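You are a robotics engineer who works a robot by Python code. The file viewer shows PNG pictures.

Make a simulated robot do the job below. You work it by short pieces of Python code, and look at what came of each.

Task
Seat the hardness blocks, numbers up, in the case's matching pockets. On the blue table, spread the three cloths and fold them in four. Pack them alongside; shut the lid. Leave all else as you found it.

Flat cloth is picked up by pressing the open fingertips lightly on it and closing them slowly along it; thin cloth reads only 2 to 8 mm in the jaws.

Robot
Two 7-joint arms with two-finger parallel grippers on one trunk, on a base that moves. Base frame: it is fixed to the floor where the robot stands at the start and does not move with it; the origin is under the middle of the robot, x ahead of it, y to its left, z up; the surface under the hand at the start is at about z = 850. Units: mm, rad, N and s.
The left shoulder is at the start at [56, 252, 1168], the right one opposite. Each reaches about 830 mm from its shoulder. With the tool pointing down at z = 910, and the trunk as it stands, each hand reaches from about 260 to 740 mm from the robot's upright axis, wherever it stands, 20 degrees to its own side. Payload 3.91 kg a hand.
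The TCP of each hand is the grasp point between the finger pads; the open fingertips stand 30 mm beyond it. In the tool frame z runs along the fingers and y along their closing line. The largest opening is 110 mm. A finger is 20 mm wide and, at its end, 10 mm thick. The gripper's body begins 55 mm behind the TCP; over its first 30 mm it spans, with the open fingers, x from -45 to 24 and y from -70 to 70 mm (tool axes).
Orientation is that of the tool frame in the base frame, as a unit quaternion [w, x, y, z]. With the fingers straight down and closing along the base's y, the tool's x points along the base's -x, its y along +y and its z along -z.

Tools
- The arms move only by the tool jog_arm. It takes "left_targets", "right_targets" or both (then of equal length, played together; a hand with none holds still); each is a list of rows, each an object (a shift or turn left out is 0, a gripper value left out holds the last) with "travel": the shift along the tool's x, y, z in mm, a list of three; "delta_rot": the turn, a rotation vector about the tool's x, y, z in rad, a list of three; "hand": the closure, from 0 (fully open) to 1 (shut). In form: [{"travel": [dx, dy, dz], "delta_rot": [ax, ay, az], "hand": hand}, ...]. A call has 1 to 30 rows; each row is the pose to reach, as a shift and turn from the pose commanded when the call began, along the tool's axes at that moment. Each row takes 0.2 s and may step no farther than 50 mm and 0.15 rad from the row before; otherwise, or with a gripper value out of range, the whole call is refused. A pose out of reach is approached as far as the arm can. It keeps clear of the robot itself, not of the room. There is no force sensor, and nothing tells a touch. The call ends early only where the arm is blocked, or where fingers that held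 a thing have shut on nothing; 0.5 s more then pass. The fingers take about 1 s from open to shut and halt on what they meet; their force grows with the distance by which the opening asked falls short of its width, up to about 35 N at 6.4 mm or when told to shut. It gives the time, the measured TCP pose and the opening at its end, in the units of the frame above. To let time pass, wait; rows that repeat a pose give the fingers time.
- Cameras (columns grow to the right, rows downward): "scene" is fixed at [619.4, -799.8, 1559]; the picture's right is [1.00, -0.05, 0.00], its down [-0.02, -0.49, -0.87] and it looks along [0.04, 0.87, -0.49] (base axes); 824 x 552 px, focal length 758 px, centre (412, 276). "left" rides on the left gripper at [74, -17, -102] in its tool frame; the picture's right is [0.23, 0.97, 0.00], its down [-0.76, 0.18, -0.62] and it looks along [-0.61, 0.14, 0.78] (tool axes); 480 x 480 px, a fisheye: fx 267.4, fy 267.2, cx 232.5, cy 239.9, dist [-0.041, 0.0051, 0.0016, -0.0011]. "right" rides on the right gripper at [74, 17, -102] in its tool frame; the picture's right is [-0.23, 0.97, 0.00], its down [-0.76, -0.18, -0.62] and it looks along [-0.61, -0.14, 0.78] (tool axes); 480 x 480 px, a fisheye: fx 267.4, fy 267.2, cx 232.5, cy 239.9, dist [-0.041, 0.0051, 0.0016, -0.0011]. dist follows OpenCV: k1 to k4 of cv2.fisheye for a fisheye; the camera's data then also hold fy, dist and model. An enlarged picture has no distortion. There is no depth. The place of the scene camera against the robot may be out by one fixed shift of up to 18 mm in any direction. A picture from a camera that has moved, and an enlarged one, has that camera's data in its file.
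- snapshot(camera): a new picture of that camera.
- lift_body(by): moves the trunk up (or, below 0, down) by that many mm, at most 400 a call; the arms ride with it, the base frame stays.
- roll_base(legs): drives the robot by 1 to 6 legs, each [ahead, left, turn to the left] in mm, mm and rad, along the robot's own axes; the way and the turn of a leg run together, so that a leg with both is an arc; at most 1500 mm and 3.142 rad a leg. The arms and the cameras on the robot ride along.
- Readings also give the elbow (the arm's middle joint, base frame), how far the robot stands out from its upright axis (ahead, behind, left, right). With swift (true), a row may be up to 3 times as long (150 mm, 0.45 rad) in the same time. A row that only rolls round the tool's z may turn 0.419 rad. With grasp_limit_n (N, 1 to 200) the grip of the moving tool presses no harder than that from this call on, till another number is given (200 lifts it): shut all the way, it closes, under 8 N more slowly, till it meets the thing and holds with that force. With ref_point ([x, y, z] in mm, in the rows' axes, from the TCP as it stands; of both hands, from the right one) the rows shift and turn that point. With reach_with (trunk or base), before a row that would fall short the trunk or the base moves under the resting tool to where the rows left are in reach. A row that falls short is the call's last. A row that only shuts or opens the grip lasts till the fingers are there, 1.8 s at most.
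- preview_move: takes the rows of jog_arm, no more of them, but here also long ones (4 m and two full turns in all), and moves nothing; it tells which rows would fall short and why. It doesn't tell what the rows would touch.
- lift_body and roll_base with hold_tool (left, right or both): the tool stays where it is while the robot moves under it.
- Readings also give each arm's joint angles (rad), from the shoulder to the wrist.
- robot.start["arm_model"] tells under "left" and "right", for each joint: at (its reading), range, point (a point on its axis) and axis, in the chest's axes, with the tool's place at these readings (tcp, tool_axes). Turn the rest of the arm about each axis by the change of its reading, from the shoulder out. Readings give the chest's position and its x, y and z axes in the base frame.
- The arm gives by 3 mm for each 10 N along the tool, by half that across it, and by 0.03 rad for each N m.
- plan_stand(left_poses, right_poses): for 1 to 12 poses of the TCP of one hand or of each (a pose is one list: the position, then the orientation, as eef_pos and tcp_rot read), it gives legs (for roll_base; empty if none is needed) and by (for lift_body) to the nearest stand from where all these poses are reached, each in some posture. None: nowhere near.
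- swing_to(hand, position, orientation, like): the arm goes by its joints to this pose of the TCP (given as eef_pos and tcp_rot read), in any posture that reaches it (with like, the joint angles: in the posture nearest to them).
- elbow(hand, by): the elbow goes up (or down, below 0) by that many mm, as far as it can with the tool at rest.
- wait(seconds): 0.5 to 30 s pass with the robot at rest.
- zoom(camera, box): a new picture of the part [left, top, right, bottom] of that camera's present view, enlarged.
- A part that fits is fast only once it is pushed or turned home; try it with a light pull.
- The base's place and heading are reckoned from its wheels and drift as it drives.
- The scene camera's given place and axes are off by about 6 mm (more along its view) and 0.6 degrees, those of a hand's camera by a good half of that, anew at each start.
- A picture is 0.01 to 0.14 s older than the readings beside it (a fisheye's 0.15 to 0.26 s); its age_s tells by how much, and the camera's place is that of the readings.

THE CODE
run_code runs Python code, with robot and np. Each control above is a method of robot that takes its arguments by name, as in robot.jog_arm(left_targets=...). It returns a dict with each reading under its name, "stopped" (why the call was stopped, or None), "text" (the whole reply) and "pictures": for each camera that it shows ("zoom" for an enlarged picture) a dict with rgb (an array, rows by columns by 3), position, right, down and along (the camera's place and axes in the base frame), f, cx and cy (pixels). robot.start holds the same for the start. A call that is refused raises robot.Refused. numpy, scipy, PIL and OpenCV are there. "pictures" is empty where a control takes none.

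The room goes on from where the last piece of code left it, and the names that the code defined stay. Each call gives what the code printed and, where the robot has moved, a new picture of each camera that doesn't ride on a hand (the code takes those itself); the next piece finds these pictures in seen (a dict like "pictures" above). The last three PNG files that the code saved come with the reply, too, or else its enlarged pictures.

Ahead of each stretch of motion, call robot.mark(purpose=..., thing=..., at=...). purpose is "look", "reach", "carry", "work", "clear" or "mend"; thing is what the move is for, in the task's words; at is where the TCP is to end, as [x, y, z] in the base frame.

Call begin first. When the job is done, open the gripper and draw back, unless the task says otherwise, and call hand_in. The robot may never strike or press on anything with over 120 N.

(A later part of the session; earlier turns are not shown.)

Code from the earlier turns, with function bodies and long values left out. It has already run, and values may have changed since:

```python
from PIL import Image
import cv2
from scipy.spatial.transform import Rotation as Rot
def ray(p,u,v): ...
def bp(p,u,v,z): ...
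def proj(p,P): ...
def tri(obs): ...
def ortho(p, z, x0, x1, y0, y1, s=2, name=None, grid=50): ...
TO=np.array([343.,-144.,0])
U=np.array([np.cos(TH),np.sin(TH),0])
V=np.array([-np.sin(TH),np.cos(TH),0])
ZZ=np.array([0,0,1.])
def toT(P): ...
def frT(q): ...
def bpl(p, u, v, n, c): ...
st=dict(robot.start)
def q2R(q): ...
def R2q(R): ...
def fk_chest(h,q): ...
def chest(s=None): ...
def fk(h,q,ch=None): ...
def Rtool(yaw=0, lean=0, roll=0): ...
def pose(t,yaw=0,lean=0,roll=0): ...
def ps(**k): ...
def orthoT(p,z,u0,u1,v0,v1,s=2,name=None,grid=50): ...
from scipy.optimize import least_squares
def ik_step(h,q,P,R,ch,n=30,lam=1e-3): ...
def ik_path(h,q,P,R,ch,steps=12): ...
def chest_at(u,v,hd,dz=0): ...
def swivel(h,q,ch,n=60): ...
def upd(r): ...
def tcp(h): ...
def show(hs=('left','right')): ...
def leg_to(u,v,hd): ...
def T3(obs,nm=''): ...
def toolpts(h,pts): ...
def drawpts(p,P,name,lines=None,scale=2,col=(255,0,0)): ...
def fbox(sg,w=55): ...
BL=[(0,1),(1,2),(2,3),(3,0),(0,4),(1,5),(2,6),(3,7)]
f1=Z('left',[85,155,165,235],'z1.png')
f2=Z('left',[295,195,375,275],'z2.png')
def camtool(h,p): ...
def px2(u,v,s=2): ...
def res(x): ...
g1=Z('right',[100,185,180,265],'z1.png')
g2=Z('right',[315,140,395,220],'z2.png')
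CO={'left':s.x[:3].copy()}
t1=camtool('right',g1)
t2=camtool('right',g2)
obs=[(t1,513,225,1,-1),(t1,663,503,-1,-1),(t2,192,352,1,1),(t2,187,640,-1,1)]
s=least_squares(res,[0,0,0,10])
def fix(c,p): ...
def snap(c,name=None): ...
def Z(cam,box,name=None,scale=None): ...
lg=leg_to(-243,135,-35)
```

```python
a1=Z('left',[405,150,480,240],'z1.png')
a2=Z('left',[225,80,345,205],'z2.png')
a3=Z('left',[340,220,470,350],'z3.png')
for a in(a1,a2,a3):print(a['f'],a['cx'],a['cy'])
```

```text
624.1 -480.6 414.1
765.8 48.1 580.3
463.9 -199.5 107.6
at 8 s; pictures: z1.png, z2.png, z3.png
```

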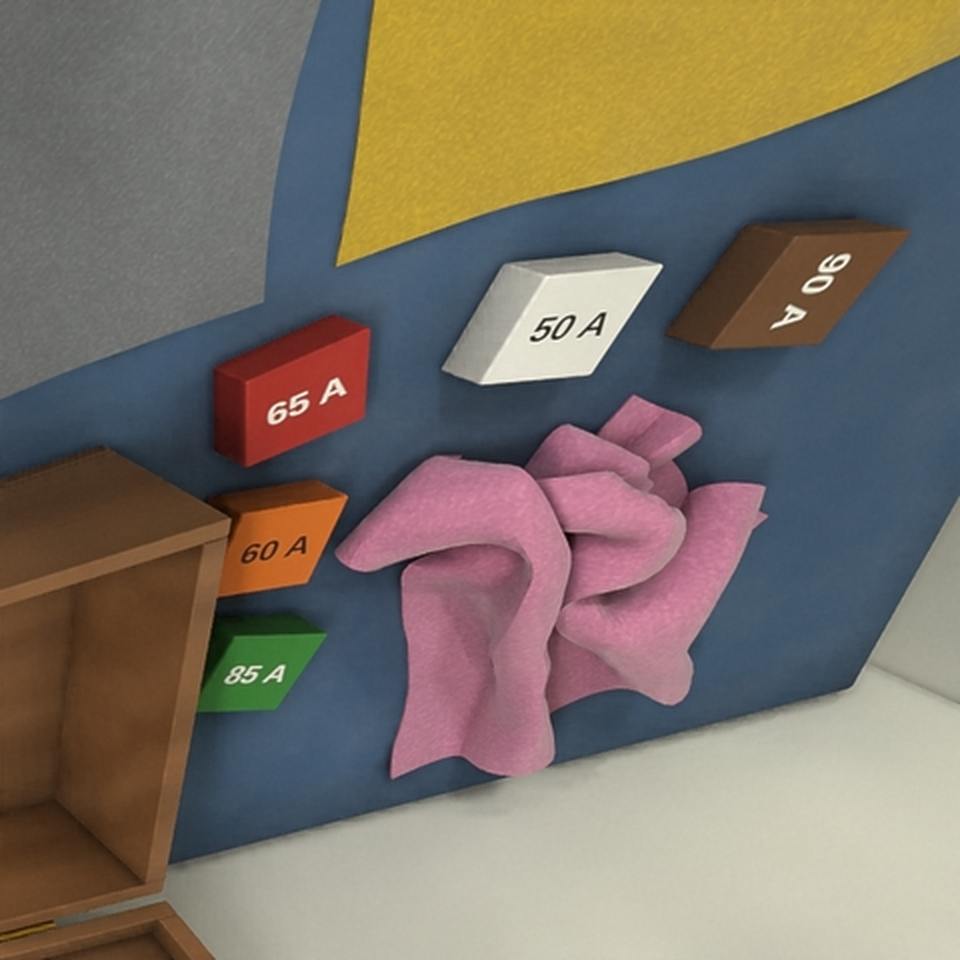

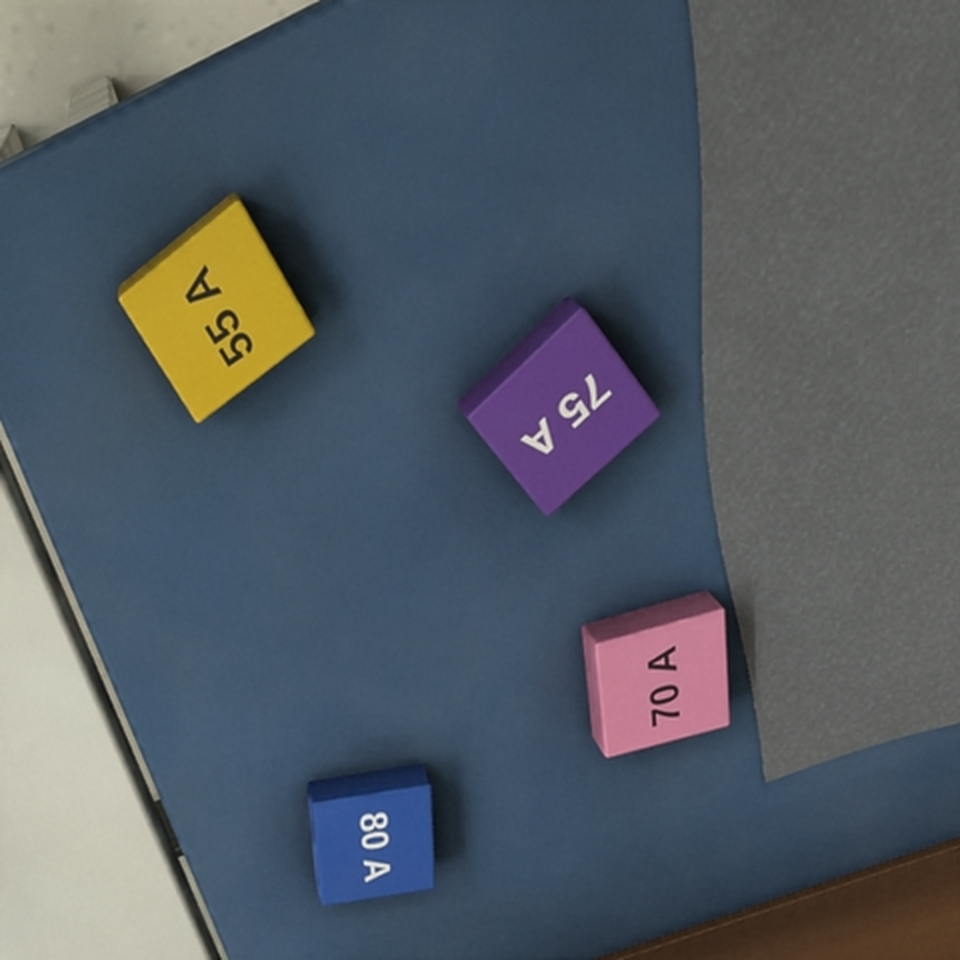

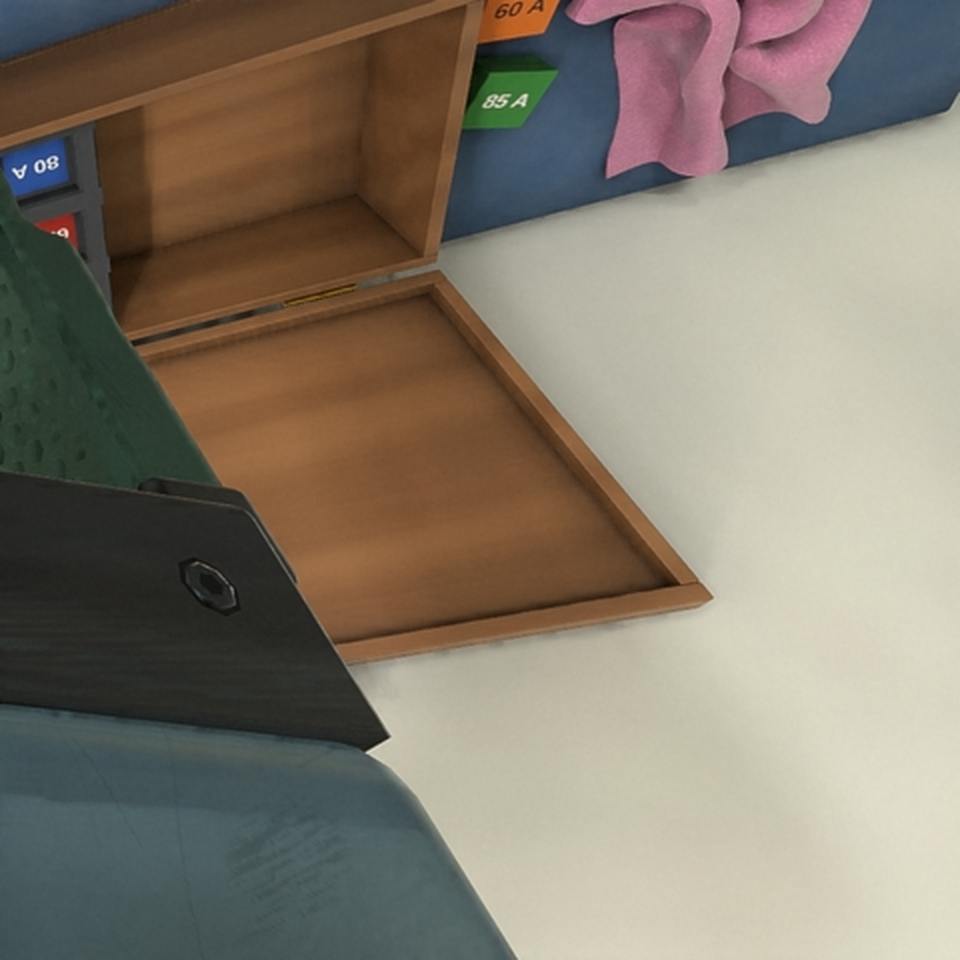

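```python
def B2(p,u,v,z,s=2): return toT(bp(p,*px2(u,v,s),z))
def sq(p,c,z,s=2):
    P=np.array([B2(p,u,v,z,s) for u,v in c]);e=np.roll(P,-1,0)-P
    ang=np.arctan2(e[:,1],e[:,0]);yaw=np.degrees(np.angle(np.exp(4j*ang).sum())/4)
    return P.mean(0),yaw,np.linalg.norm(e,axis=1)
C={'yellow':(a2,[(119,297),(238,201),(316,332),(200,423)]),'purple':(a2,[(467,417),(580,305),(660,412),(548,516)]),
'pink':(a2,[(595,641),(724,606),(730,724),(605,758)]),'blue':(a2,[(314,799),(431,783),(434,887),(323,905)]),
'red':(a1,[(245,381),(370,328),(366,415),(246,466)]),'white':(a1,[(543,276),(663,265),(590,376),(480,385)]),'brown':(a1,[(797,235),(909,229),(820,345),(715,349)]),
'orange':(a1,[(241,513),(348,494),(307,583),(208,597)]),'green':(a1,[(229,635),(327,632),(276,709),(186,712)])}
BK={}
for k,(p,c) in C.items():
    m,y,l=sq(p,c,875);BK[k]=[m[0],m[1],y];print(k,m,round(y,1),l)
print('case corners',B2(a1,231,520,927),B2(a1,162,890,927),B2(a1,104,447,855))
print('table far left',B2(a1,853,687,855),B2(a1,170,864,855))
vl=B2(a1,231,520,927)[1]
for u,v in[(441,271),(712,599),(695,583)]:print('lid',toT(bpl(a3,*px2(u,v),V,vl)))
print('pink cloth',[B2(a1,u,v,z) for u,v,z in[(392,778,857),(336,552,870),(635,395,865),(767,487,865),(675,703,870),(520,775,870)]])
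```

```text
yellow [ 53.89  72.82 875.  ] 14.5 [38.26 38.49 38.68 39.29]
purple [113.82 155.31 875.  ] 24.5 [38.63 38.53 38.67 38.6 ]
pink [203.19 168.83 875.  ] -5.3 [38.55 39.04 39.22 39.67]
blue [223.66  69.93 875.  ] -12.4 [38.33 38.64 38.16 40.05]
red [298.59 450.85 875.  ] 9.0 [38.61 37.21 38.66 38.27]
white [303.15 532.53 875.  ] -15.8 [39.07 38.82 38.   38.65]
brown [319.59 606.92 875.  ] -17.8 [36.43 39.19 36.51 38.73]
orange [364.15 451.84 875.  ] -10.1 [37.82 39.47 37.29 38.07]
green [428.47 454.51 875.  ] -18.5 [40.23 38.76 38.55 39.05]
case corners [302.76 394.07 927.  ] [490.99 395.8  927.  ] [305.28 396.22 855.  ]
table far left [554.96 721.18 855.  ] [561.75 451.71 855.  ]
lid [491.68 394.07 934.23]
lid [ 529.21  394.07 1119.07]
lid [ 529.97  394.07 1110.82]
pink cloth [array([536.92, 540.14, 857.  ]), array([379.54, 479.02, 870.  ]), array([349.82, 573.71, 865.  ]), array([413.74, 634.86, 865.  ]), array([519.08, 633.13, 870.  ]), array([541.35, 581.94, 870.  ])]
at 8 s; pictures: none, as the robot has not moved
```

```python
from scipy.spatial.transform import Slerp
GR={'left':110.,'right':110.}
def W(t,yaw=0,lean=0,roll=0,g=None,b=40,tip=30,R=None):
    R=Rtool(yaw,lean,roll) if R is None else R
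    return dict(p=frT(t)-tip*R[:,2],R=R,g=g,b=b)
def tipT(h):
    p,R=tcp(h);return toT(p+30*R[:,2])
def dense(h,wps,N=60,start=None):
    p0,R0=start or tcp(h)
    P=[p0]+[w['p'] for w in wps];Rs=[R0]+[w['R'] for w in wps];G=[GR[h]]
    for w in wps:G.append(G[-1] if w['g'] is None else w['g'])
    n=len(wps);s=np.linspace(0,n,n*N+1);P=np.array(P)
    lin=lambda x:np.stack([np.interp(x,np.arange(n+1),P[:,k]) for k in range(3)],-1)
    pos=lin(s)
    for i in range(1,n):
        b=wps[i-1]['b'];l0=np.linalg.norm(P[i]-P[i-1]);l1=np.linalg.norm(P[i+1]-P[i])
        if b<=0 or l0<1 or l1<1:continue
        f0=min(b/l0,0.5 if i>1 else 0.8);f1=min(b/l1,0.5 if i<n-1 else 0.8)
        A=lin(i-f0);Bq=lin(i+f1);m=(s>=i-f0)&(s<=i+f1)
        t=np.where(s[m]<i,0.5*(s[m]-i+f0)/f0,0.5+0.5*(s[m]-i)/f1)[:,None]
        pos[m]=(1-t)**2*A+2*t*(1-t)*P[i]+t**2*Bq
    rot=Slerp(np.arange(n+1),Rot.from_matrix(Rs))(s)
    return s,pos,rot,np.interp(s,np.arange(n+1),G),(p0,R0)
def plan(v=44,w=0.135,acc=0.34,vend=0.15,starts={},**hw):
    D={h:dense(h,wps,start=starts.get(h)) for h,wps in hw.items()}
    d=0
    for h,(s,pos,rot,g,_) in D.items():
        dp=np.linalg.norm(np.diff(pos,axis=0),axis=1)/v;dr=(rot[:-1].inv()*rot[1:]).magnitude()/w
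        d=np.maximum(d,np.maximum(np.maximum(dp,dr),np.abs(np.diff(g))/25))
    L=np.r_[0,np.cumsum(d+1e-9)];tot=L[-1]
    mid=(L[1:]+L[:-1])/2
    sp=np.minimum(1,np.minimum(np.sqrt(0.25**2+2*acc*mid),np.sqrt(vend**2+2*acc*0.7*(tot-mid))))
    T=np.r_[0,np.cumsum(np.diff(L)/sp)];n=max(1,int(np.ceil(T[-1])))
    sk=np.interp(np.linspace(0,T[-1],n+1)[1:],T,s)
    out={}
    for h,(s,pos,rot,g,(p0,R0)) in D.items():
        pk=np.stack([np.interp(sk,s,pos[:,k]) for k in range(3)],1);rk=Slerp(s,rot)(np.clip(sk,s[0],s[-1])).as_matrix();gk=np.interp(sk,s,g)
        out[h]=(pk,rk,gk,p0,R0)
    return out
def rows_of(pk,rk,gk,p0,R0):
    return [dict(travel=[float(x) for x in R0.T@(p-p0)],delta_rot=[float(x) for x in Rot.from_matrix(R0.T@R).as_rotvec()],hand=float(np.clip(1-g/110,0,1))) for p,R,g in zip(pk,rk,gk)]
CMD={}
def run(pl,check=True,**kw):
    n=len(next(iter(pl.values()))[0]);base={h:(x[3],x[4]) for h,x in pl.items()}
    for i in range(0,n,30):
        a={h+'_targets':rows_of(x[0][i:i+30],x[1][i:i+30],x[2][i:i+30],*base[h]) for h,x in pl.items()}
        if check:
            t=robot.preview_move(**a)['text']
            if 'every row is in reach' not in t: print('PREVIEW',t);return None
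        r=upd(robot.jog_arm(**a,**kw))
        for h,x in pl.items():
            j=min(i+30,n)-1;base[h]=(x[0][j],x[1][j]);GR[h]=float(x[2][j]);CMD[h]=base[h]
        if r.get('stopped'): print(r['text']);return r
    return r
def go(kw={},check=True,**a): return run(plan(**a),check=check,**kw)
def grip(h,g,**kw):
    hs=[h] if isinstance(h,str) else h
    r=upd(robot.jog_arm(**{x+'_targets':[dict(hand=float(1-g/110))] for x in hs},**kw))
    for x in hs:GR[x]=g
    return r
def mark(purpose,thing,w): robot.mark(purpose=purpose,thing=thing,at=[float(x) for x in (w['p'] if isinstance(w,dict) else w)])
def predict(h,pl):
    pk,rk,gk,_,_=pl[h];q=np.array(st[h+'_joint angles']);ch=chest();E=[]
    for p,R in zip(pk,rk):
        q,e=ik_step(h,q,p,R,ch);E.append(toT(fk(h,q,ch)[2][3]))
    E=np.array(E);print(h,'rows',len(pk),'elbow v max',E[:,1].max().round(),'end',E[-1].round(),q)
u,v,y=BK['pink']
wp=[W([u-10,v-5,1010],y,g=64,b=80),W([u,v,915],y)]
pl=plan(left=wp);predict('left',pl)
mark('reach','hardness block 70 A',W([u,v,868],y))
r=run(pl);show(['left']);print(tipT('left'),list(r['pictures']))
L3=snap('left','left.png')
```

```text
left rows 11 elbow v max 472.0 end [ 241.  472. 1179.] [ 2.12  1.21 -1.84  2.39  1.5  -1.44  1.7 ]
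left T [202.6 167.9 944.9] yaw -5.4 z-axis [-0.  0. -1.] grip 63.0 elbow [ 242.  471. 1177.] q [ 2.1   1.2  -1.82  2.38  1.49 -1.44  1.7 ]
t 10.4 robot [-241.3  131. ] -35.3 out [440.0, 280.0, 620.0, 530.0] chest [173.9, 27.8, 1176.2]
[202.45 167.91 914.9 ] []
at 10 s; pictures: scene, left.png
```

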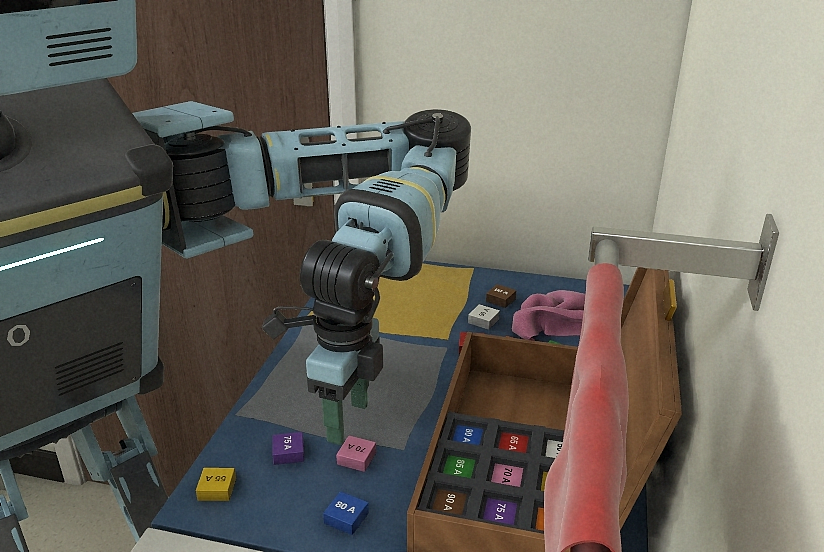

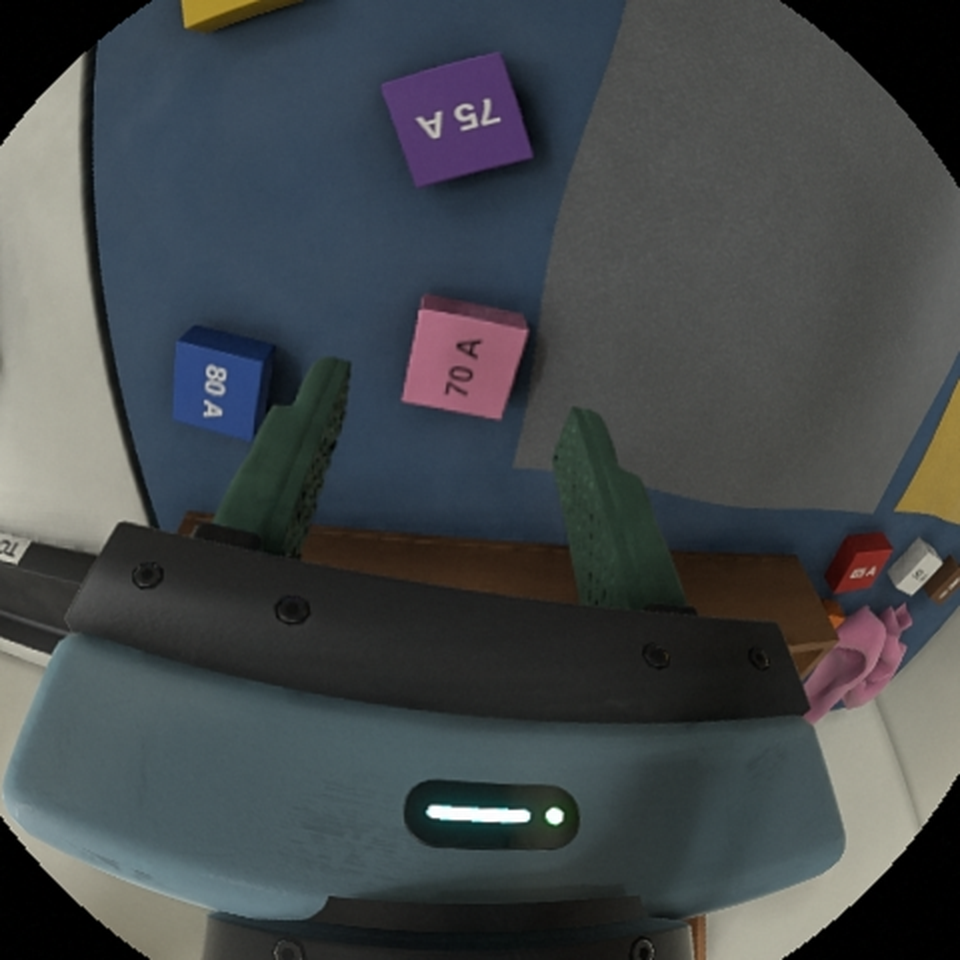

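```python
from scipy.ndimage import map_coordinates,gaussian_filter
def frTn(A): A=np.asarray(A,float);return TO+A[...,0:1]*U+A[...,1:2]*V+A[...,2:3]*ZZ
def toTn(P): P=np.asarray(P,float)-TO;return np.stack([P@U,P@V,P[...,2]],-1)
LC={}
def zoom_at(c,PT,margin=12,name=None):
    p=snap(c);uv=proj(p,frTn(PT));lo=uv.min(0)-margin;hi=uv.max(0)+margin
    m=(lo+hi)/2;H,Wd=p['rgb'].shape[:2]
    if c=='scene': box=[max(0,lo[0]),max(0,lo[1]),min(Wd,hi[0]),min(H,hi[1])]
    else:
        r=max(40,(hi-lo).max()/2);m=np.clip(m,r,Wd-r);box=[m[0]-r,m[1]-r,m[0]+r,m[1]+r]
    return Z(c,box,name)
def edgefit(p,model,x0,free,searches=(14,7,3,2),ns=14,name=None,thr=3.0,mask=None,prior=None):
    # model(x)-> list of (A,B) segments in table coords
    img=gaussian_filter(p['rgb'].astype(float),(0.9,0.9,0));x=np.array(x0,float);free=list(free)
    ts=np.linspace(0.12,0.88,ns)
    def samp(x):
        S=np.array(model(x),float);P=S[:,0,None]+ts[None,:,None]*(S[:,1]-S[:,0])[:,None]
        Dv=np.repeat((S[:,1]-S[:,0])[:,None],ns,1);Dv=Dv/np.linalg.norm(Dv,axis=2,keepdims=True)
        return P.reshape(-1,3),Dv.reshape(-1,3)
    for sr in searches:
        P,Dv=samp(x);uv=proj(p,frTn(P));t=proj(p,frTn(P+0.5*Dv))-uv;t/=np.linalg.norm(t,axis=1,keepdims=True);nrm=np.c_[-t[:,1],t[:,0]]
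        o=np.arange(-sr-1,sr+1.01,0.25);prof=0
        for dt in(-2,-1,0,1,2):
            Q=uv[:,None]+o[None,:,None]*nrm[:,None]+dt*t[:,None]
            prof=prof+np.stack([map_coordinates(img[...,c],[Q[...,1],Q[...,0]],order=1,mode='nearest') for c in range(3)],-1)/5
        g=np.linalg.norm(prof[:,8:]-prof[:,:-8],axis=2)/2;oo=o[4:-4]
        k=(g*np.exp(-0.5*(oo/(1.3*sr))**2)).argmax(1);gm=g[np.arange(len(k)),k]
        ok=(gm>thr)&(k>0)&(k<len(oo)-1)&(uv>3).all(1)&(uv[:,0]<img.shape[1]-4)&(uv[:,1]<img.shape[0]-4)
        if mask is not None: ok&=mask(P,uv)
        tg=uv+oo[k][:,None]*nrm
        def rs(y):
            xx=x.copy();xx[free]=y;r=((proj(p,frTn(samp(xx)[0]))-tg)*nrm).sum(1)[ok]
            return r if prior is None else np.r_[r,prior(xx)]
        sol=least_squares(rs,x[free],loss='soft_l1' if sr>5 else 'cauchy',f_scale=max(0.6,sr/6),x_scale=1.0);x[free]=sol.x
    r=rs(sol.x)
    if name:
        sc=1 if p['rgb'].shape[1]>500 else 2
        im=np.array(Image.fromarray(p['rgb']).resize((p['rgb'].shape[1]*sc,p['rgb'].shape[0]*sc),Image.LANCZOS))
        for A,Bq in model(x):
            ab=(proj(p,frTn(np.linspace(A,Bq,6)))+0.5)*sc-0.5
            cv2.polylines(im,[np.round(ab*16).astype(np.int32)],False,(0,255,255),1,cv2.LINE_AA,4)
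        for q in tg[ok]: cv2.circle(im,tuple(np.round((q+0.5)*sc-0.5).astype(int)),1,(255,0,0),-1)
        Image.fromarray(im).save(name)
    return x,(int(ok.sum()),len(ok),round(float(np.median(np.abs(r))),2),round(float((np.abs(r)<1).mean()),2))
def boxpts(u,v,yaw,zt,a,h,pitch=0,roll=0):
    R=Rot.from_euler('ZYX',[yaw,pitch,roll],degrees=True).as_matrix()
    c=np.array([[1,1],[-1,1],[-1,-1],[1,-1]])*a/2
    return np.array([u,v,zt])+np.array([[x,y,z] for z in(0,-h) for x,y in c])@R.T
def blockmodel(p,x0,inner=True):
    cam=toT(p['position']);P=boxpts(*x0);ctr=P.mean(0);vis=[]
    for i in range(4):
        f=P[[i,(i+1)%4,4+i,4+(i+1)%4]].mean(0);n=(f-ctr)/np.linalg.norm(f-ctr);d=(cam-f)/np.linalg.norm(cam-f);vis.append(n@d)
    E=[]
    for i in range(4):
        j=(i+1)%4
        if vis[i]>0.15:
            E.append((4+i,4+j))
            if inner:E.append((i,j))
        elif vis[i]<-0.02:E.append((i,j))
        if (vis[i]>0.15 and vis[j]<-0.02) or (vis[j]>0.15 and vis[i]<-0.02):E.append((j,4+j))
    return lambda x:[(lambda Q:(Q[i],Q[j]))(boxpts(*x)) for i,j in E]
BA,BH=38.5,19
for k,nm in(('pink','z1.png'),('purple','z2.png'),('blue','z3.png')):
    u,v,y=BK[k];x0=[u,v,y,875,BA,BH]
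    p=zoom_at('left',boxpts(*x0),12)
    x,q=edgefit(p,blockmodel(p,x0,False),x0,[0,1,2,3],searches=(25,12))
    x,q=edgefit(p,blockmodel(p,x),x,[0,1,2,3,5],searches=(6,3,2),name=nm);print(k,x,q)
    LC[k]=(p,x)
    # stereo with the high view
    xa,qa=edgefit(a2,blockmodel(a2,x0),x0,[0,1,2,3,5],searches=(4,2,2));print('  high',xa,qa)
    print('  tri',toT(tri([(p,*proj(p,frT(x[[0,1,3]]))[0]),(a2,*proj(a2,frT(xa[[0,1,3]]))[0])])[0]))
```

```text
pink [209.43 170.73  -4.85 871.34  38.5   16.06] (70, 70, 0.26, 0.89)
  high [201.44 167.7   -4.91 879.38  38.5   16.29] (112, 112, 0.03, 0.99)
  tri [212.66 171.47 860.6 ]
numpy/_core/fromnumeric.py:3860: RuntimeWarning: Mean of empty slice.
  return _methods._mean(a, axis=axis, dtype=dtype,
numpy/_core/_methods.py:144: RuntimeWarning: invalid value encountered in scalar divide
  ret = ret.dtype.type(ret / rcount)
code19:45: RuntimeWarning: Mean of empty slice.
  return x,(int(ok.sum()),len(ok),round(float(np.median(np.abs(r))),2),round(float((np.abs(r)<1).mean()),2))
purple [-47.48  81.62  24.18 874.49  38.5   19.  ] (0, 98, nan, nan)
  high [112.73 154.56  24.28 879.33  38.5   15.99] (70, 70, 0.05, 1.0)
  tri [ 76.23 136.14 997.3 ]
blue [236.93  65.14 -11.63 861.12  38.5   21.53] (48, 112, 0.08, 0.92)
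  high [222.16  69.41 -11.71 878.45  38.5   17.31] (70, 70, 0.01, 1.0)
  tri [229.5   69.54 869.2 ]
at 10 s; pictures: z1.png, z2.png, z3.png
```

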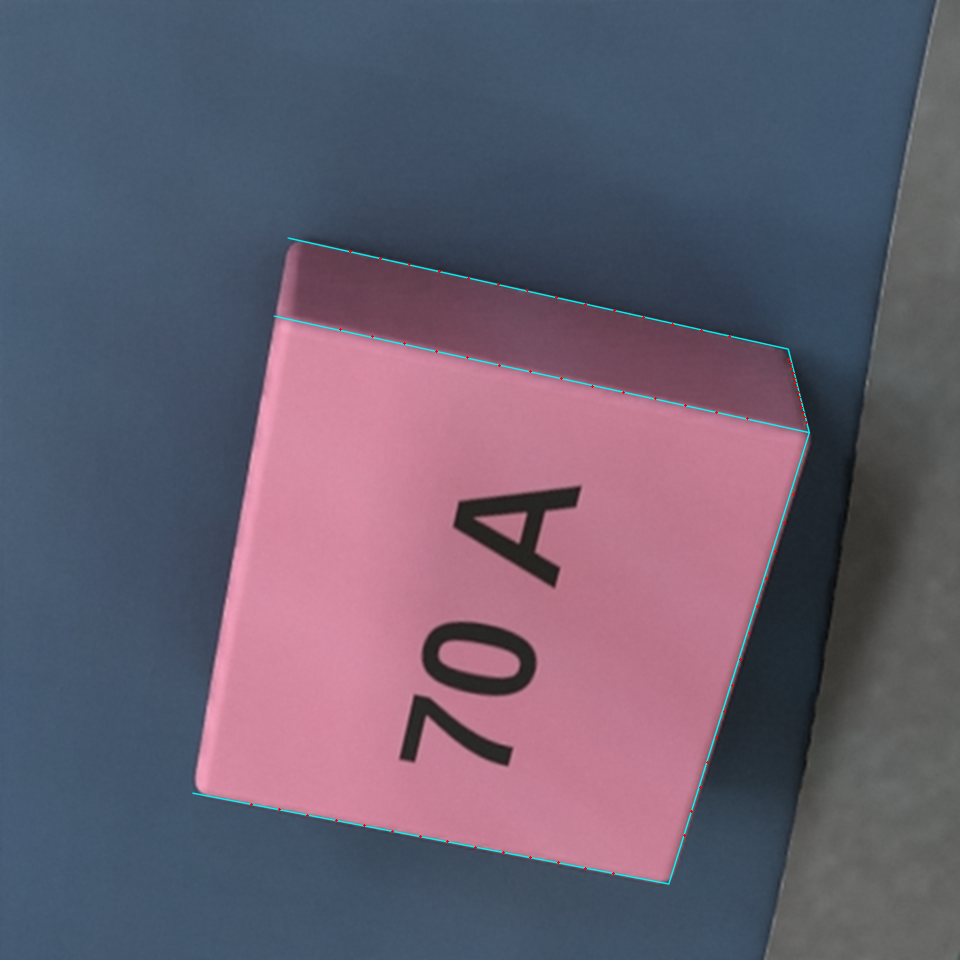

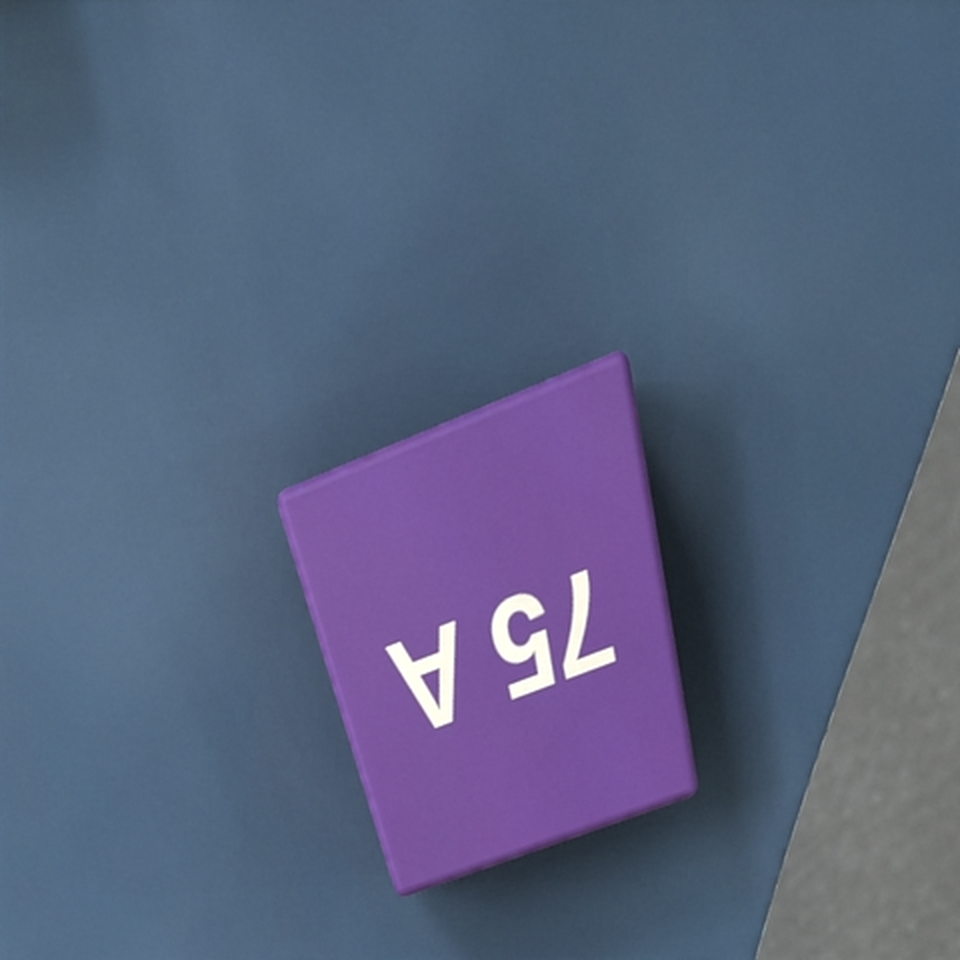

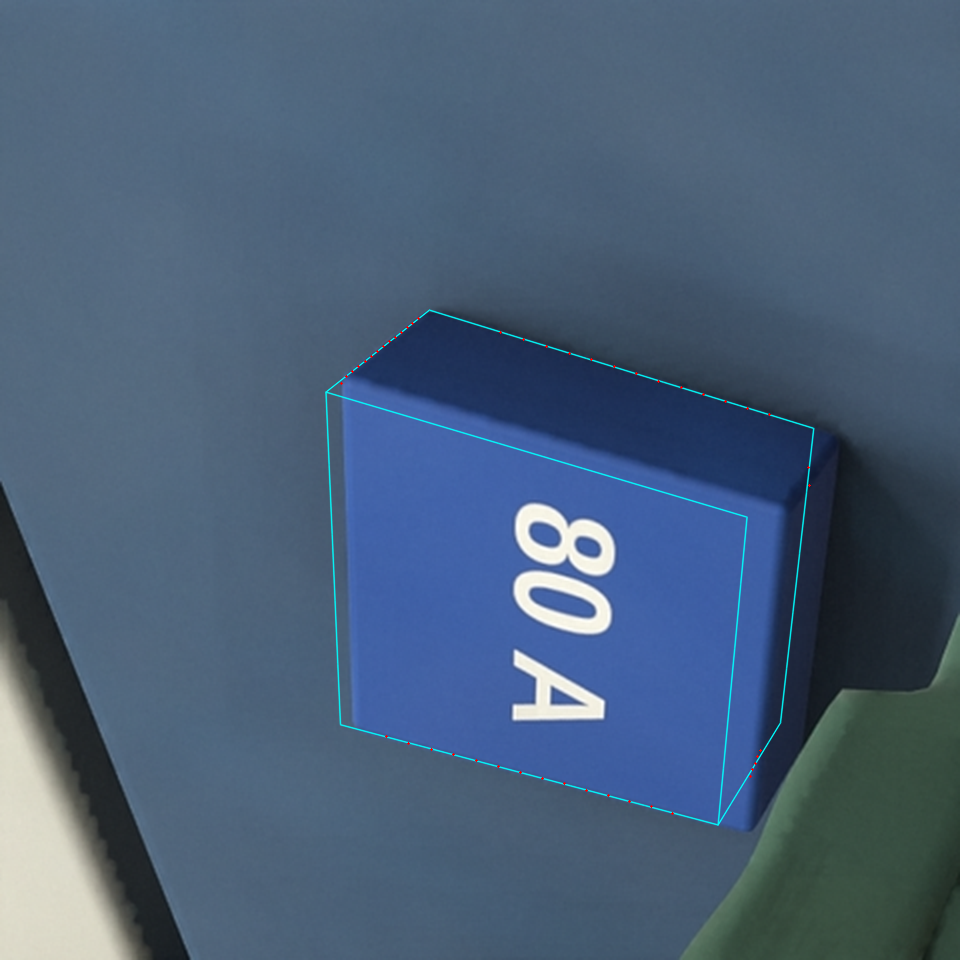

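```python
import warnings;warnings.filterwarnings('ignore')
BA,BH=39.5,16.5
def coarse(p,model,x0,rng=14,step=1.0,idx=(0,1),mask=None):
    img=gaussian_filter(p['rgb'].astype(float),(2.5,2.5,0));gy,gx=np.gradient(img,axis=(0,1))
    ts=np.linspace(0.12,0.88,8);best=(-1,None)
    S=np.array(model(np.array(x0,float)),float);P=(S[:,0,None]+ts[None,:,None]*(S[:,1]-S[:,0])[:,None]).reshape(-1,3)
    Dv=np.repeat((S[:,1]-S[:,0])[:,None],8,1).reshape(-1,3);Dv/=np.linalg.norm(Dv,axis=1,keepdims=True)
    uv=proj(p,frTn(P));t=proj(p,frTn(P+0.5*Dv))-uv;t/=np.linalg.norm(t,axis=1,keepdims=True);nr=np.c_[-t[:,1],t[:,0]]
    H,Wd=img.shape[:2]
    for du in np.arange(-rng,rng+.01,step):
        for dv in np.arange(-rng,rng+.01,step):
            q=proj(p,frTn(P+[du,dv,0]));ok=(q>0).all(1)&(q[:,0]<Wd-1)&(q[:,1]<H-1)
            if mask is not None: ok&=mask(P,q)
            i=np.round(q[ok]).astype(int)
            g=np.linalg.norm(gx[i[:,1],i[:,0]]*nr[ok,0:1]+gy[i[:,1],i[:,0]]*nr[ok,1:2],axis=1)
            sc=np.sqrt(np.minimum(g,12)).sum()
            if sc>best[0]:best=(sc,(du,dv))
    x=np.array(x0,float);x[0]+=best[1][0];x[1]+=best[1][1];return x
def fingermask(h,p,extra=None):
    g=st[h+'_grip_width']/2;m=np.zeros(p['rgb'].shape[:2],np.uint8)
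    for sg in(1,-1):
        for (z0,z1,th) in((31,0,11.5),(8,-50,19)):
            pts=[[x,sg*y,z] for x in(-11,11) for y in(g-1,g+th) for z in(z0,z1)]
            Pw=toolpts(h,pts);uv=proj(p,Pw)
            cv2.fillConvexPoly(m,cv2.convexHull(np.clip(np.round(uv),-5000,5000).astype(np.int32)),1)
    if extra is not None: cv2.fillConvexPoly(m,cv2.convexHull(np.round(proj(p,frTn(extra))).astype(np.int32)),1)
    m=cv2.dilate(m,np.ones((5,5),np.uint8))
    def f(P,uv):
        i=np.clip(np.round(uv).astype(int),0,m.shape[0]-1);return m[i[:,1],i[:,0]]==0
    return f
def fitblock(x0,name=None,h='left',free=(0,1,2,3),rng=12):
    p=zoom_at(h,boxpts(*x0),16);mk=fingermask(h,p)
    x=coarse(p,blockmodel(p,x0),x0,rng,mask=mk) if rng else np.array(x0,float)
    x,q=edgefit(p,blockmodel(p,x),x,free,searches=(10,6,3,2),name=name,mask=mk,thr=2.0);return x,q,p
for k in('pink','purple','blue'):
    u,v,y=BK[k];x,q,p=fitblock([u+6,v+2,y,867,BA,BH]);print(k,x,q);BK[k]=list(x[:3]);LC[k]=(p,x)
u,v,y=BK['pink'];zt=LC['pink'][1][3]
w=W([u,v,zt-8],y,g=56)
r=go(left=[w]);show(['left']);print(tipT('left'))
x,q,p=fitblock([u,v,y,zt,BA,BH],'z1.png',rng=3);print(x,q)
```

```text
pink [211.63 171.02  -4.87 866.87  39.5   16.5 ] (70, 70, 0.25, 0.91)
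purple [121.06 157.13  23.97 866.06  39.5   16.5 ] (56, 56, 0.04, 0.98)
blue [232.64  70.78 -11.86 867.11  39.5   16.5 ] (75, 112, 0.23, 0.81)
left T [211.5 171.5 889.1] yaw -4.6 z-axis [ 0.01  0.   -1.  ] grip 57.0 elbow [ 243.  468. 1161.] q [ 2.01  1.19 -1.93  2.33  1.33 -1.33  1.7 ]
t 11.7 robot [-241.3  131. ] -35.3 out [440.0, 280.0, 620.0, 530.0] chest [174.0, 27.8, 1175.9]
[211.73 171.55 859.1 ]
[211.43 172.7   -4.77 867.61  39.5   16.5 ] (70, 70, 0.25, 0.97)
at 12 s; pictures: scene, z1.png
```

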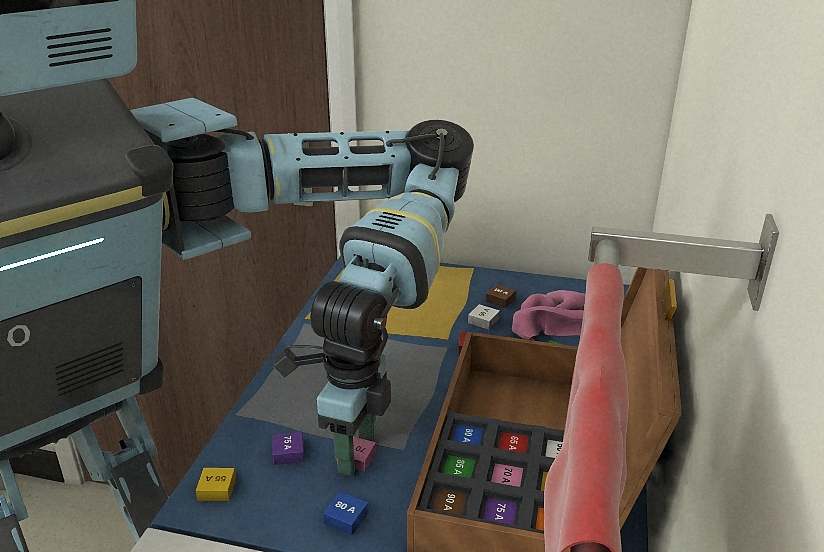

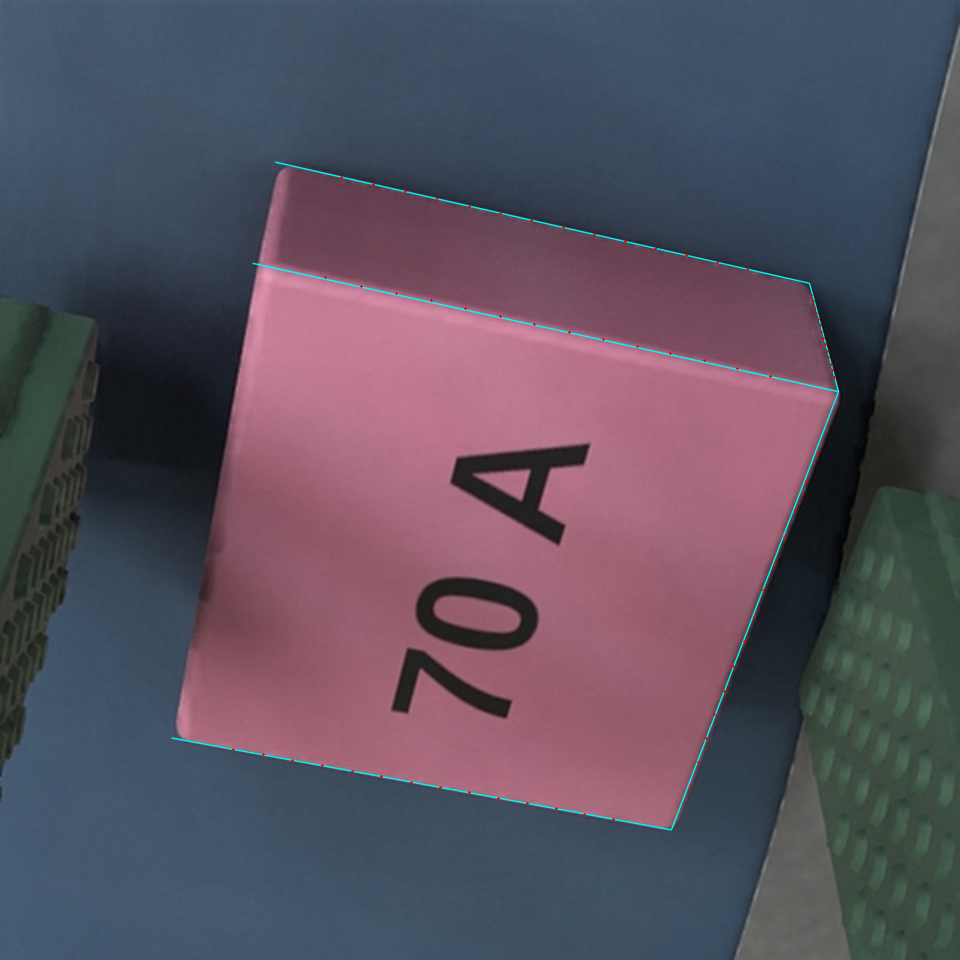

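```python
r=grip('left',25,grasp_limit_n=25);print(st['left_grip_width'])
t0=tipT('left')
w=W([406,127,950],0)
mark('carry','hardness block 70 A',W([406,127,918],0))
r=go(left=[W([t0[0]+5,t0[1],965],y,b=70),W([380,133,965],0,b=25),w]);show(['left']);print(tipT('left'))
L4=snap('left','left.png')
```

```text
39.0
left T [407.  126.4 980.1] yaw -0.6 z-axis [ 0. -0. -1.] grip 39.0 elbow [ 269.  402. 1194.] q [ 2.15  0.98 -1.79  1.58  1.66 -1.48  1.19]
t 15.0 robot [-241.3  131. ] -35.3 out [590.0, 280.0, 580.0, 530.0] chest [174.0, 27.5, 1174.4]
[407.03 126.37 950.1 ]
at 15 s; pictures: scene, left.png
```

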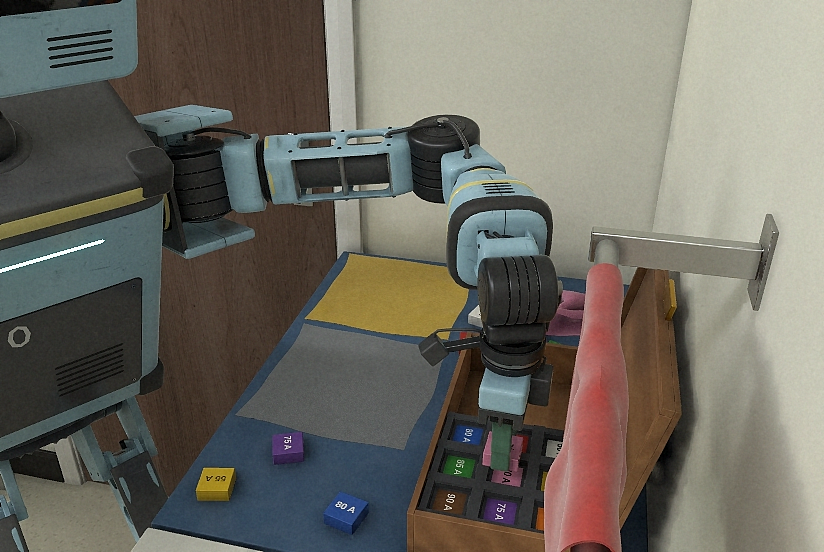

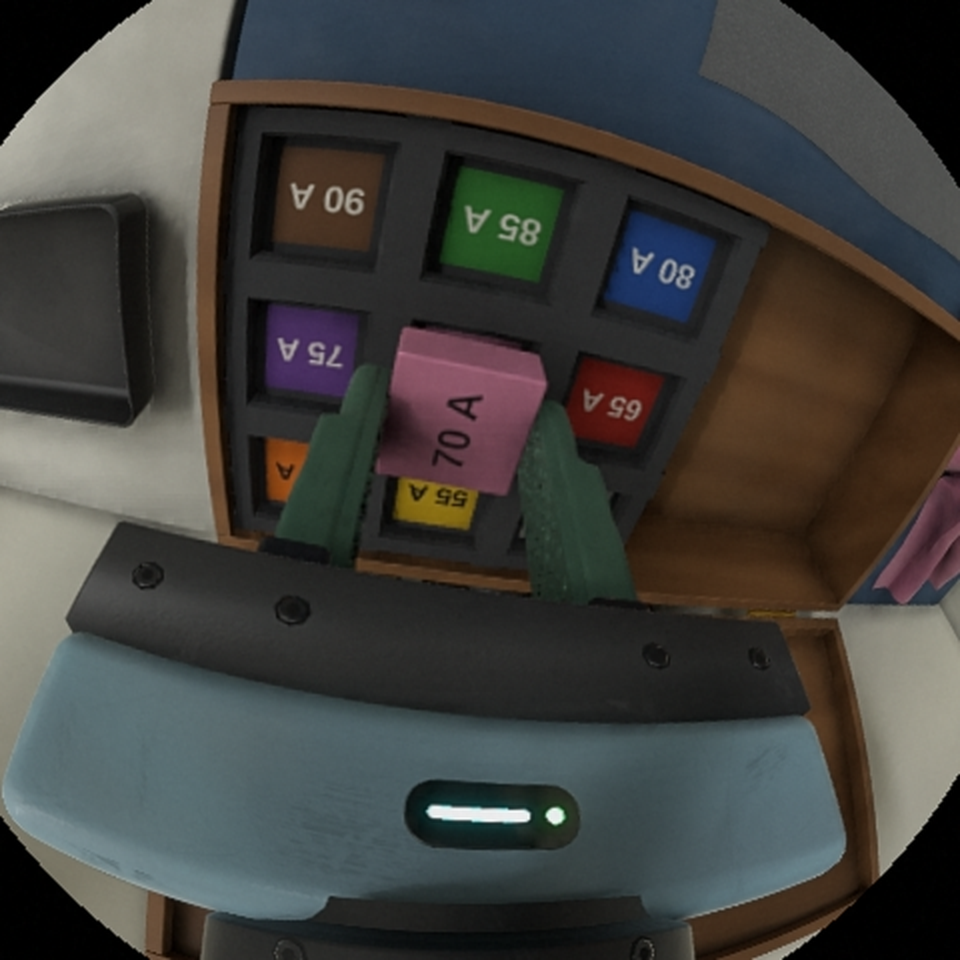

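```python
PK={'brown':(0,0),'green':(0,1),'blue':(0,2),'purple':(1,0),'pink':(1,1),'red':(1,2),'orange':(2,0),'yellow':(2,1),'white':(2,2)}
# case params: u,v (middle pocket), yaw, z floor, pitch, label, pocket, depth, tilt pitch, tilt roll
def cpts(x,L):
    R=Rot.from_euler('ZYX',[x[2],x[8],x[9]],degrees=True).as_matrix();return np.array([x[0],x[1],x[3]])+np.array(L,float)@R.T
def pocket(x,k): i,j=PK[k];return cpts(x,[[(i-1)*x[4],(j-1)*x[4],0]])[0]
def casemodel(keys,what='lp'):
    c=np.array([[1,1],[-1,1],[-1,-1],[1,-1]])/2
    def m(x):
        S=[]
        for k in keys:
            i,j=PK[k];o=np.array([(i-1)*x[4],(j-1)*x[4]])
            for w_,a,z in(('l',x[5],0),('p',x[6],x[7])):
                if w_ in what:
                    Q=cpts(x,[[*(o+cc*a),z] for cc in c]);S+=[(Q[n],Q[(n+1)%4]) for n in range(4)]
        return S
    return m
t=tipT('left')
xb,q,pb=fitblock([t[0],t[1],-0.6,t[2]+8.5,BA,BH],rng=3);print('held',xb,q,'tip',t)
pc=Z('left',[100,40,390,330])
cs=[B2(L4,u,v,908) for u,v in((327,201),(502,226),(662,271),(310,352),(612,405))];print(np.array(cs))
c0=cs[1]+[58,0,0]
x0=[c0[0],c0[1],0,908,58,34,42,8,0,0]
mk=fingermask('left',pc,boxpts(*xb))
ks=['brown','green','blue','purple','red','yellow']
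xc,q=edgefit(pc,casemodel(ks,'l'),x0,[0,1,2,3,5],searches=(6,3,2),mask=mk);print(xc,q)
xc,q=edgefit(pc,casemodel(ks,'l'),xc,[0,1,2,3,5,8,9],searches=(2,2),mask=mk);print(xc,q)
xc2,q=edgefit(pc,casemodel(ks,'p'),xc,[6,7],searches=(4,2,2),mask=mk,thr=1.0,name='z1.png');print(xc2,q)
ps_=Z('scene',[430,385,570,545],'z2.png')
```

```text
held [407.58 126.62  -0.84 958.81  39.5   16.5 ] (69, 98, 0.28, 0.96) tip [407.03 126.37 950.1 ]
[[361.36  73.03 908.  ]
 [359.54 130.23 908.  ]
 [359.04 187.39 908.  ]
 [417.9   73.46 908.  ]
 [415.29 188.36 908.  ]]
[417.58 131.15   1.06 906.4   58.    33.91  42.     8.     0.     0.  ] (283, 336, 0.22, 1.0)
[417.57 131.23   0.95 906.52  58.    33.85  42.     8.    -0.23  -0.67] (283, 336, 0.09, 1.0)
[417.57 131.23   0.95 906.52  58.    33.85  42.15   4.82  -0.23  -0.67] (226, 336, 0.25, 0.96)
at 15 s; pictures: z1.png, z2.png
```

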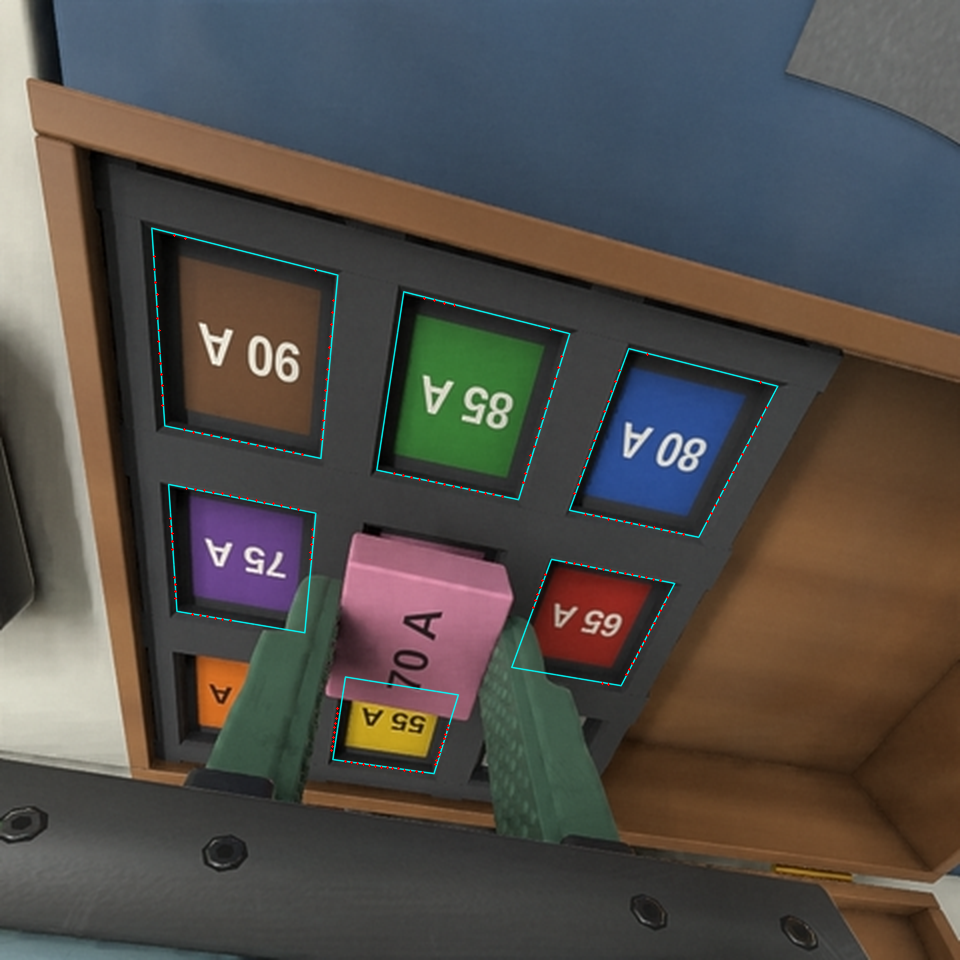

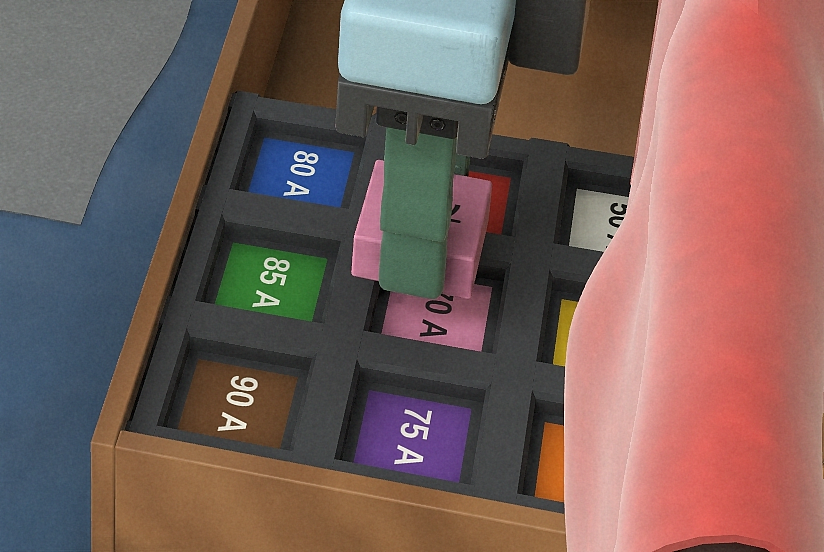

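```python
Pb=boxpts(*xb)
# corners of held block in scene zoom: top near-right(u+,v-),(u-,v-); top far (u+,v+),(u-,v+); bottom (u+,v-),(u-,v-)
ob=[(Pb[3],(475.5,257)),(Pb[2],(354,237)),(Pb[0],(491,181)),(Pb[1],(375,161)),(Pb[7],(472,299)),(Pb[6],(352,276))]
xs0=[412,128,0,912,58,33.85,42,5,0,0]
def smask(P,uv): return (uv[:,0]<555)&~((uv[:,0]>345)&(uv[:,0]<500)&(uv[:,1]<305))
# label edges seen in scene: all but the near (v-) one
def lab3(keys):
    m=casemodel(keys,'l')
    return lambda x:[s for n,s in enumerate(m(x)) if n%4!=2]
ksS=['brown','green','blue','purple','pink']
xs=coarse(ps_,lab3(ksS),xs0,14,mask=smask)
xs,q=edgefit(ps_,lab3(ksS),xs,[0,1,2,3],searches=(5,3,2),mask=smask,name='z2.png');print(xs,q)
Ls=np.array([s[0] for s in casemodel(ksS,'l')(xs)]);uvL=proj(ps_,frTn(Ls))
camH=toT(pc['position']);Lh=np.array([s[0] for s in casemodel(ksS,'l')(xc)])
def rs(y):
    p=dict(ps_);p['position']=ps_['position']+y[0]*ps_['right']+y[1]*ps_['down']+y[2]*ps_['along']
    r1=(proj(p,frTn(np.array([o[0] for o in ob])))-np.array([o[1] for o in ob])).ravel()
    r2=(proj(p,frTn(camH+(Lh-camH)*y[3]))-uvL).ravel()
    return np.r_[r1,r2]
s=least_squares(rs,[0,0,0,1]);print(s.x,np.abs(s.fun).max(),'pitch',58*s.x[3],'centre',camH+(xc[[0,1,3]]-camH)*s.x[3]);print(s.fun[:12])
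# rim height
for z in(918,921,924,927): print(z,B2(pc,27,78,z),B2(pc,36,135,z),B2(pc,75,144,z),B2(pc,132,778,z))
pS=dict(ps_);pS['position']=ps_['position']+s.x[0]*ps_['right']+s.x[1]*ps_['down']+s.x[2]*ps_['along']
T3([(pc,*px2(27,78)),(pS,91,443)],'rim corner')
T3([(pc,*px2(75,144)),(pS,121,432)],'rim inner corner')
T3([(pc,*px2(838,361)),(pS,232,92)],'foam corner')
```

```text
[401.66 126.1    0.27 909.24  58.    33.85  42.     5.     0.     0.  ] (178, 210, 0.25, 1.0)
[17.72  6.05 32.93  0.97] 4.359482012775516 pitch 56.126393101022366 centre [414.72 130.6  912.15]
[-0.64  4.36 -3.46  1.46  1.14 -2.18 -2.58 -3.34 -0.74  1.41 -3.82  1.32]
918 [321.42  31.06 918.  ] [329.49  31.27 918.  ] [329.15  38.79 918.  ] [519.24  33.88 918.  ]
921 [321.57  32.55 921.  ] [329.49  32.75 921.  ] [329.15  40.13 921.  ] [515.74  35.31 921.  ]
924 [321.72  34.03 924.  ] [329.49  34.23 924.  ] [329.16  41.47 924.  ] [512.24  36.75 924.  ]
927 [321.87  35.52 927.  ] [329.48  35.71 927.  ] [329.16  42.81 927.  ] [508.75  38.18 927.  ]
rim corner [321.6  34.8 925.8] [0.3 0.3]
rim inner corner [329.   41.9 925.2] [0.1 0.1]
foam corner [328.2 214.2 920.1] [0.7 0.7]
at 15 s; pictures: z2.png
```

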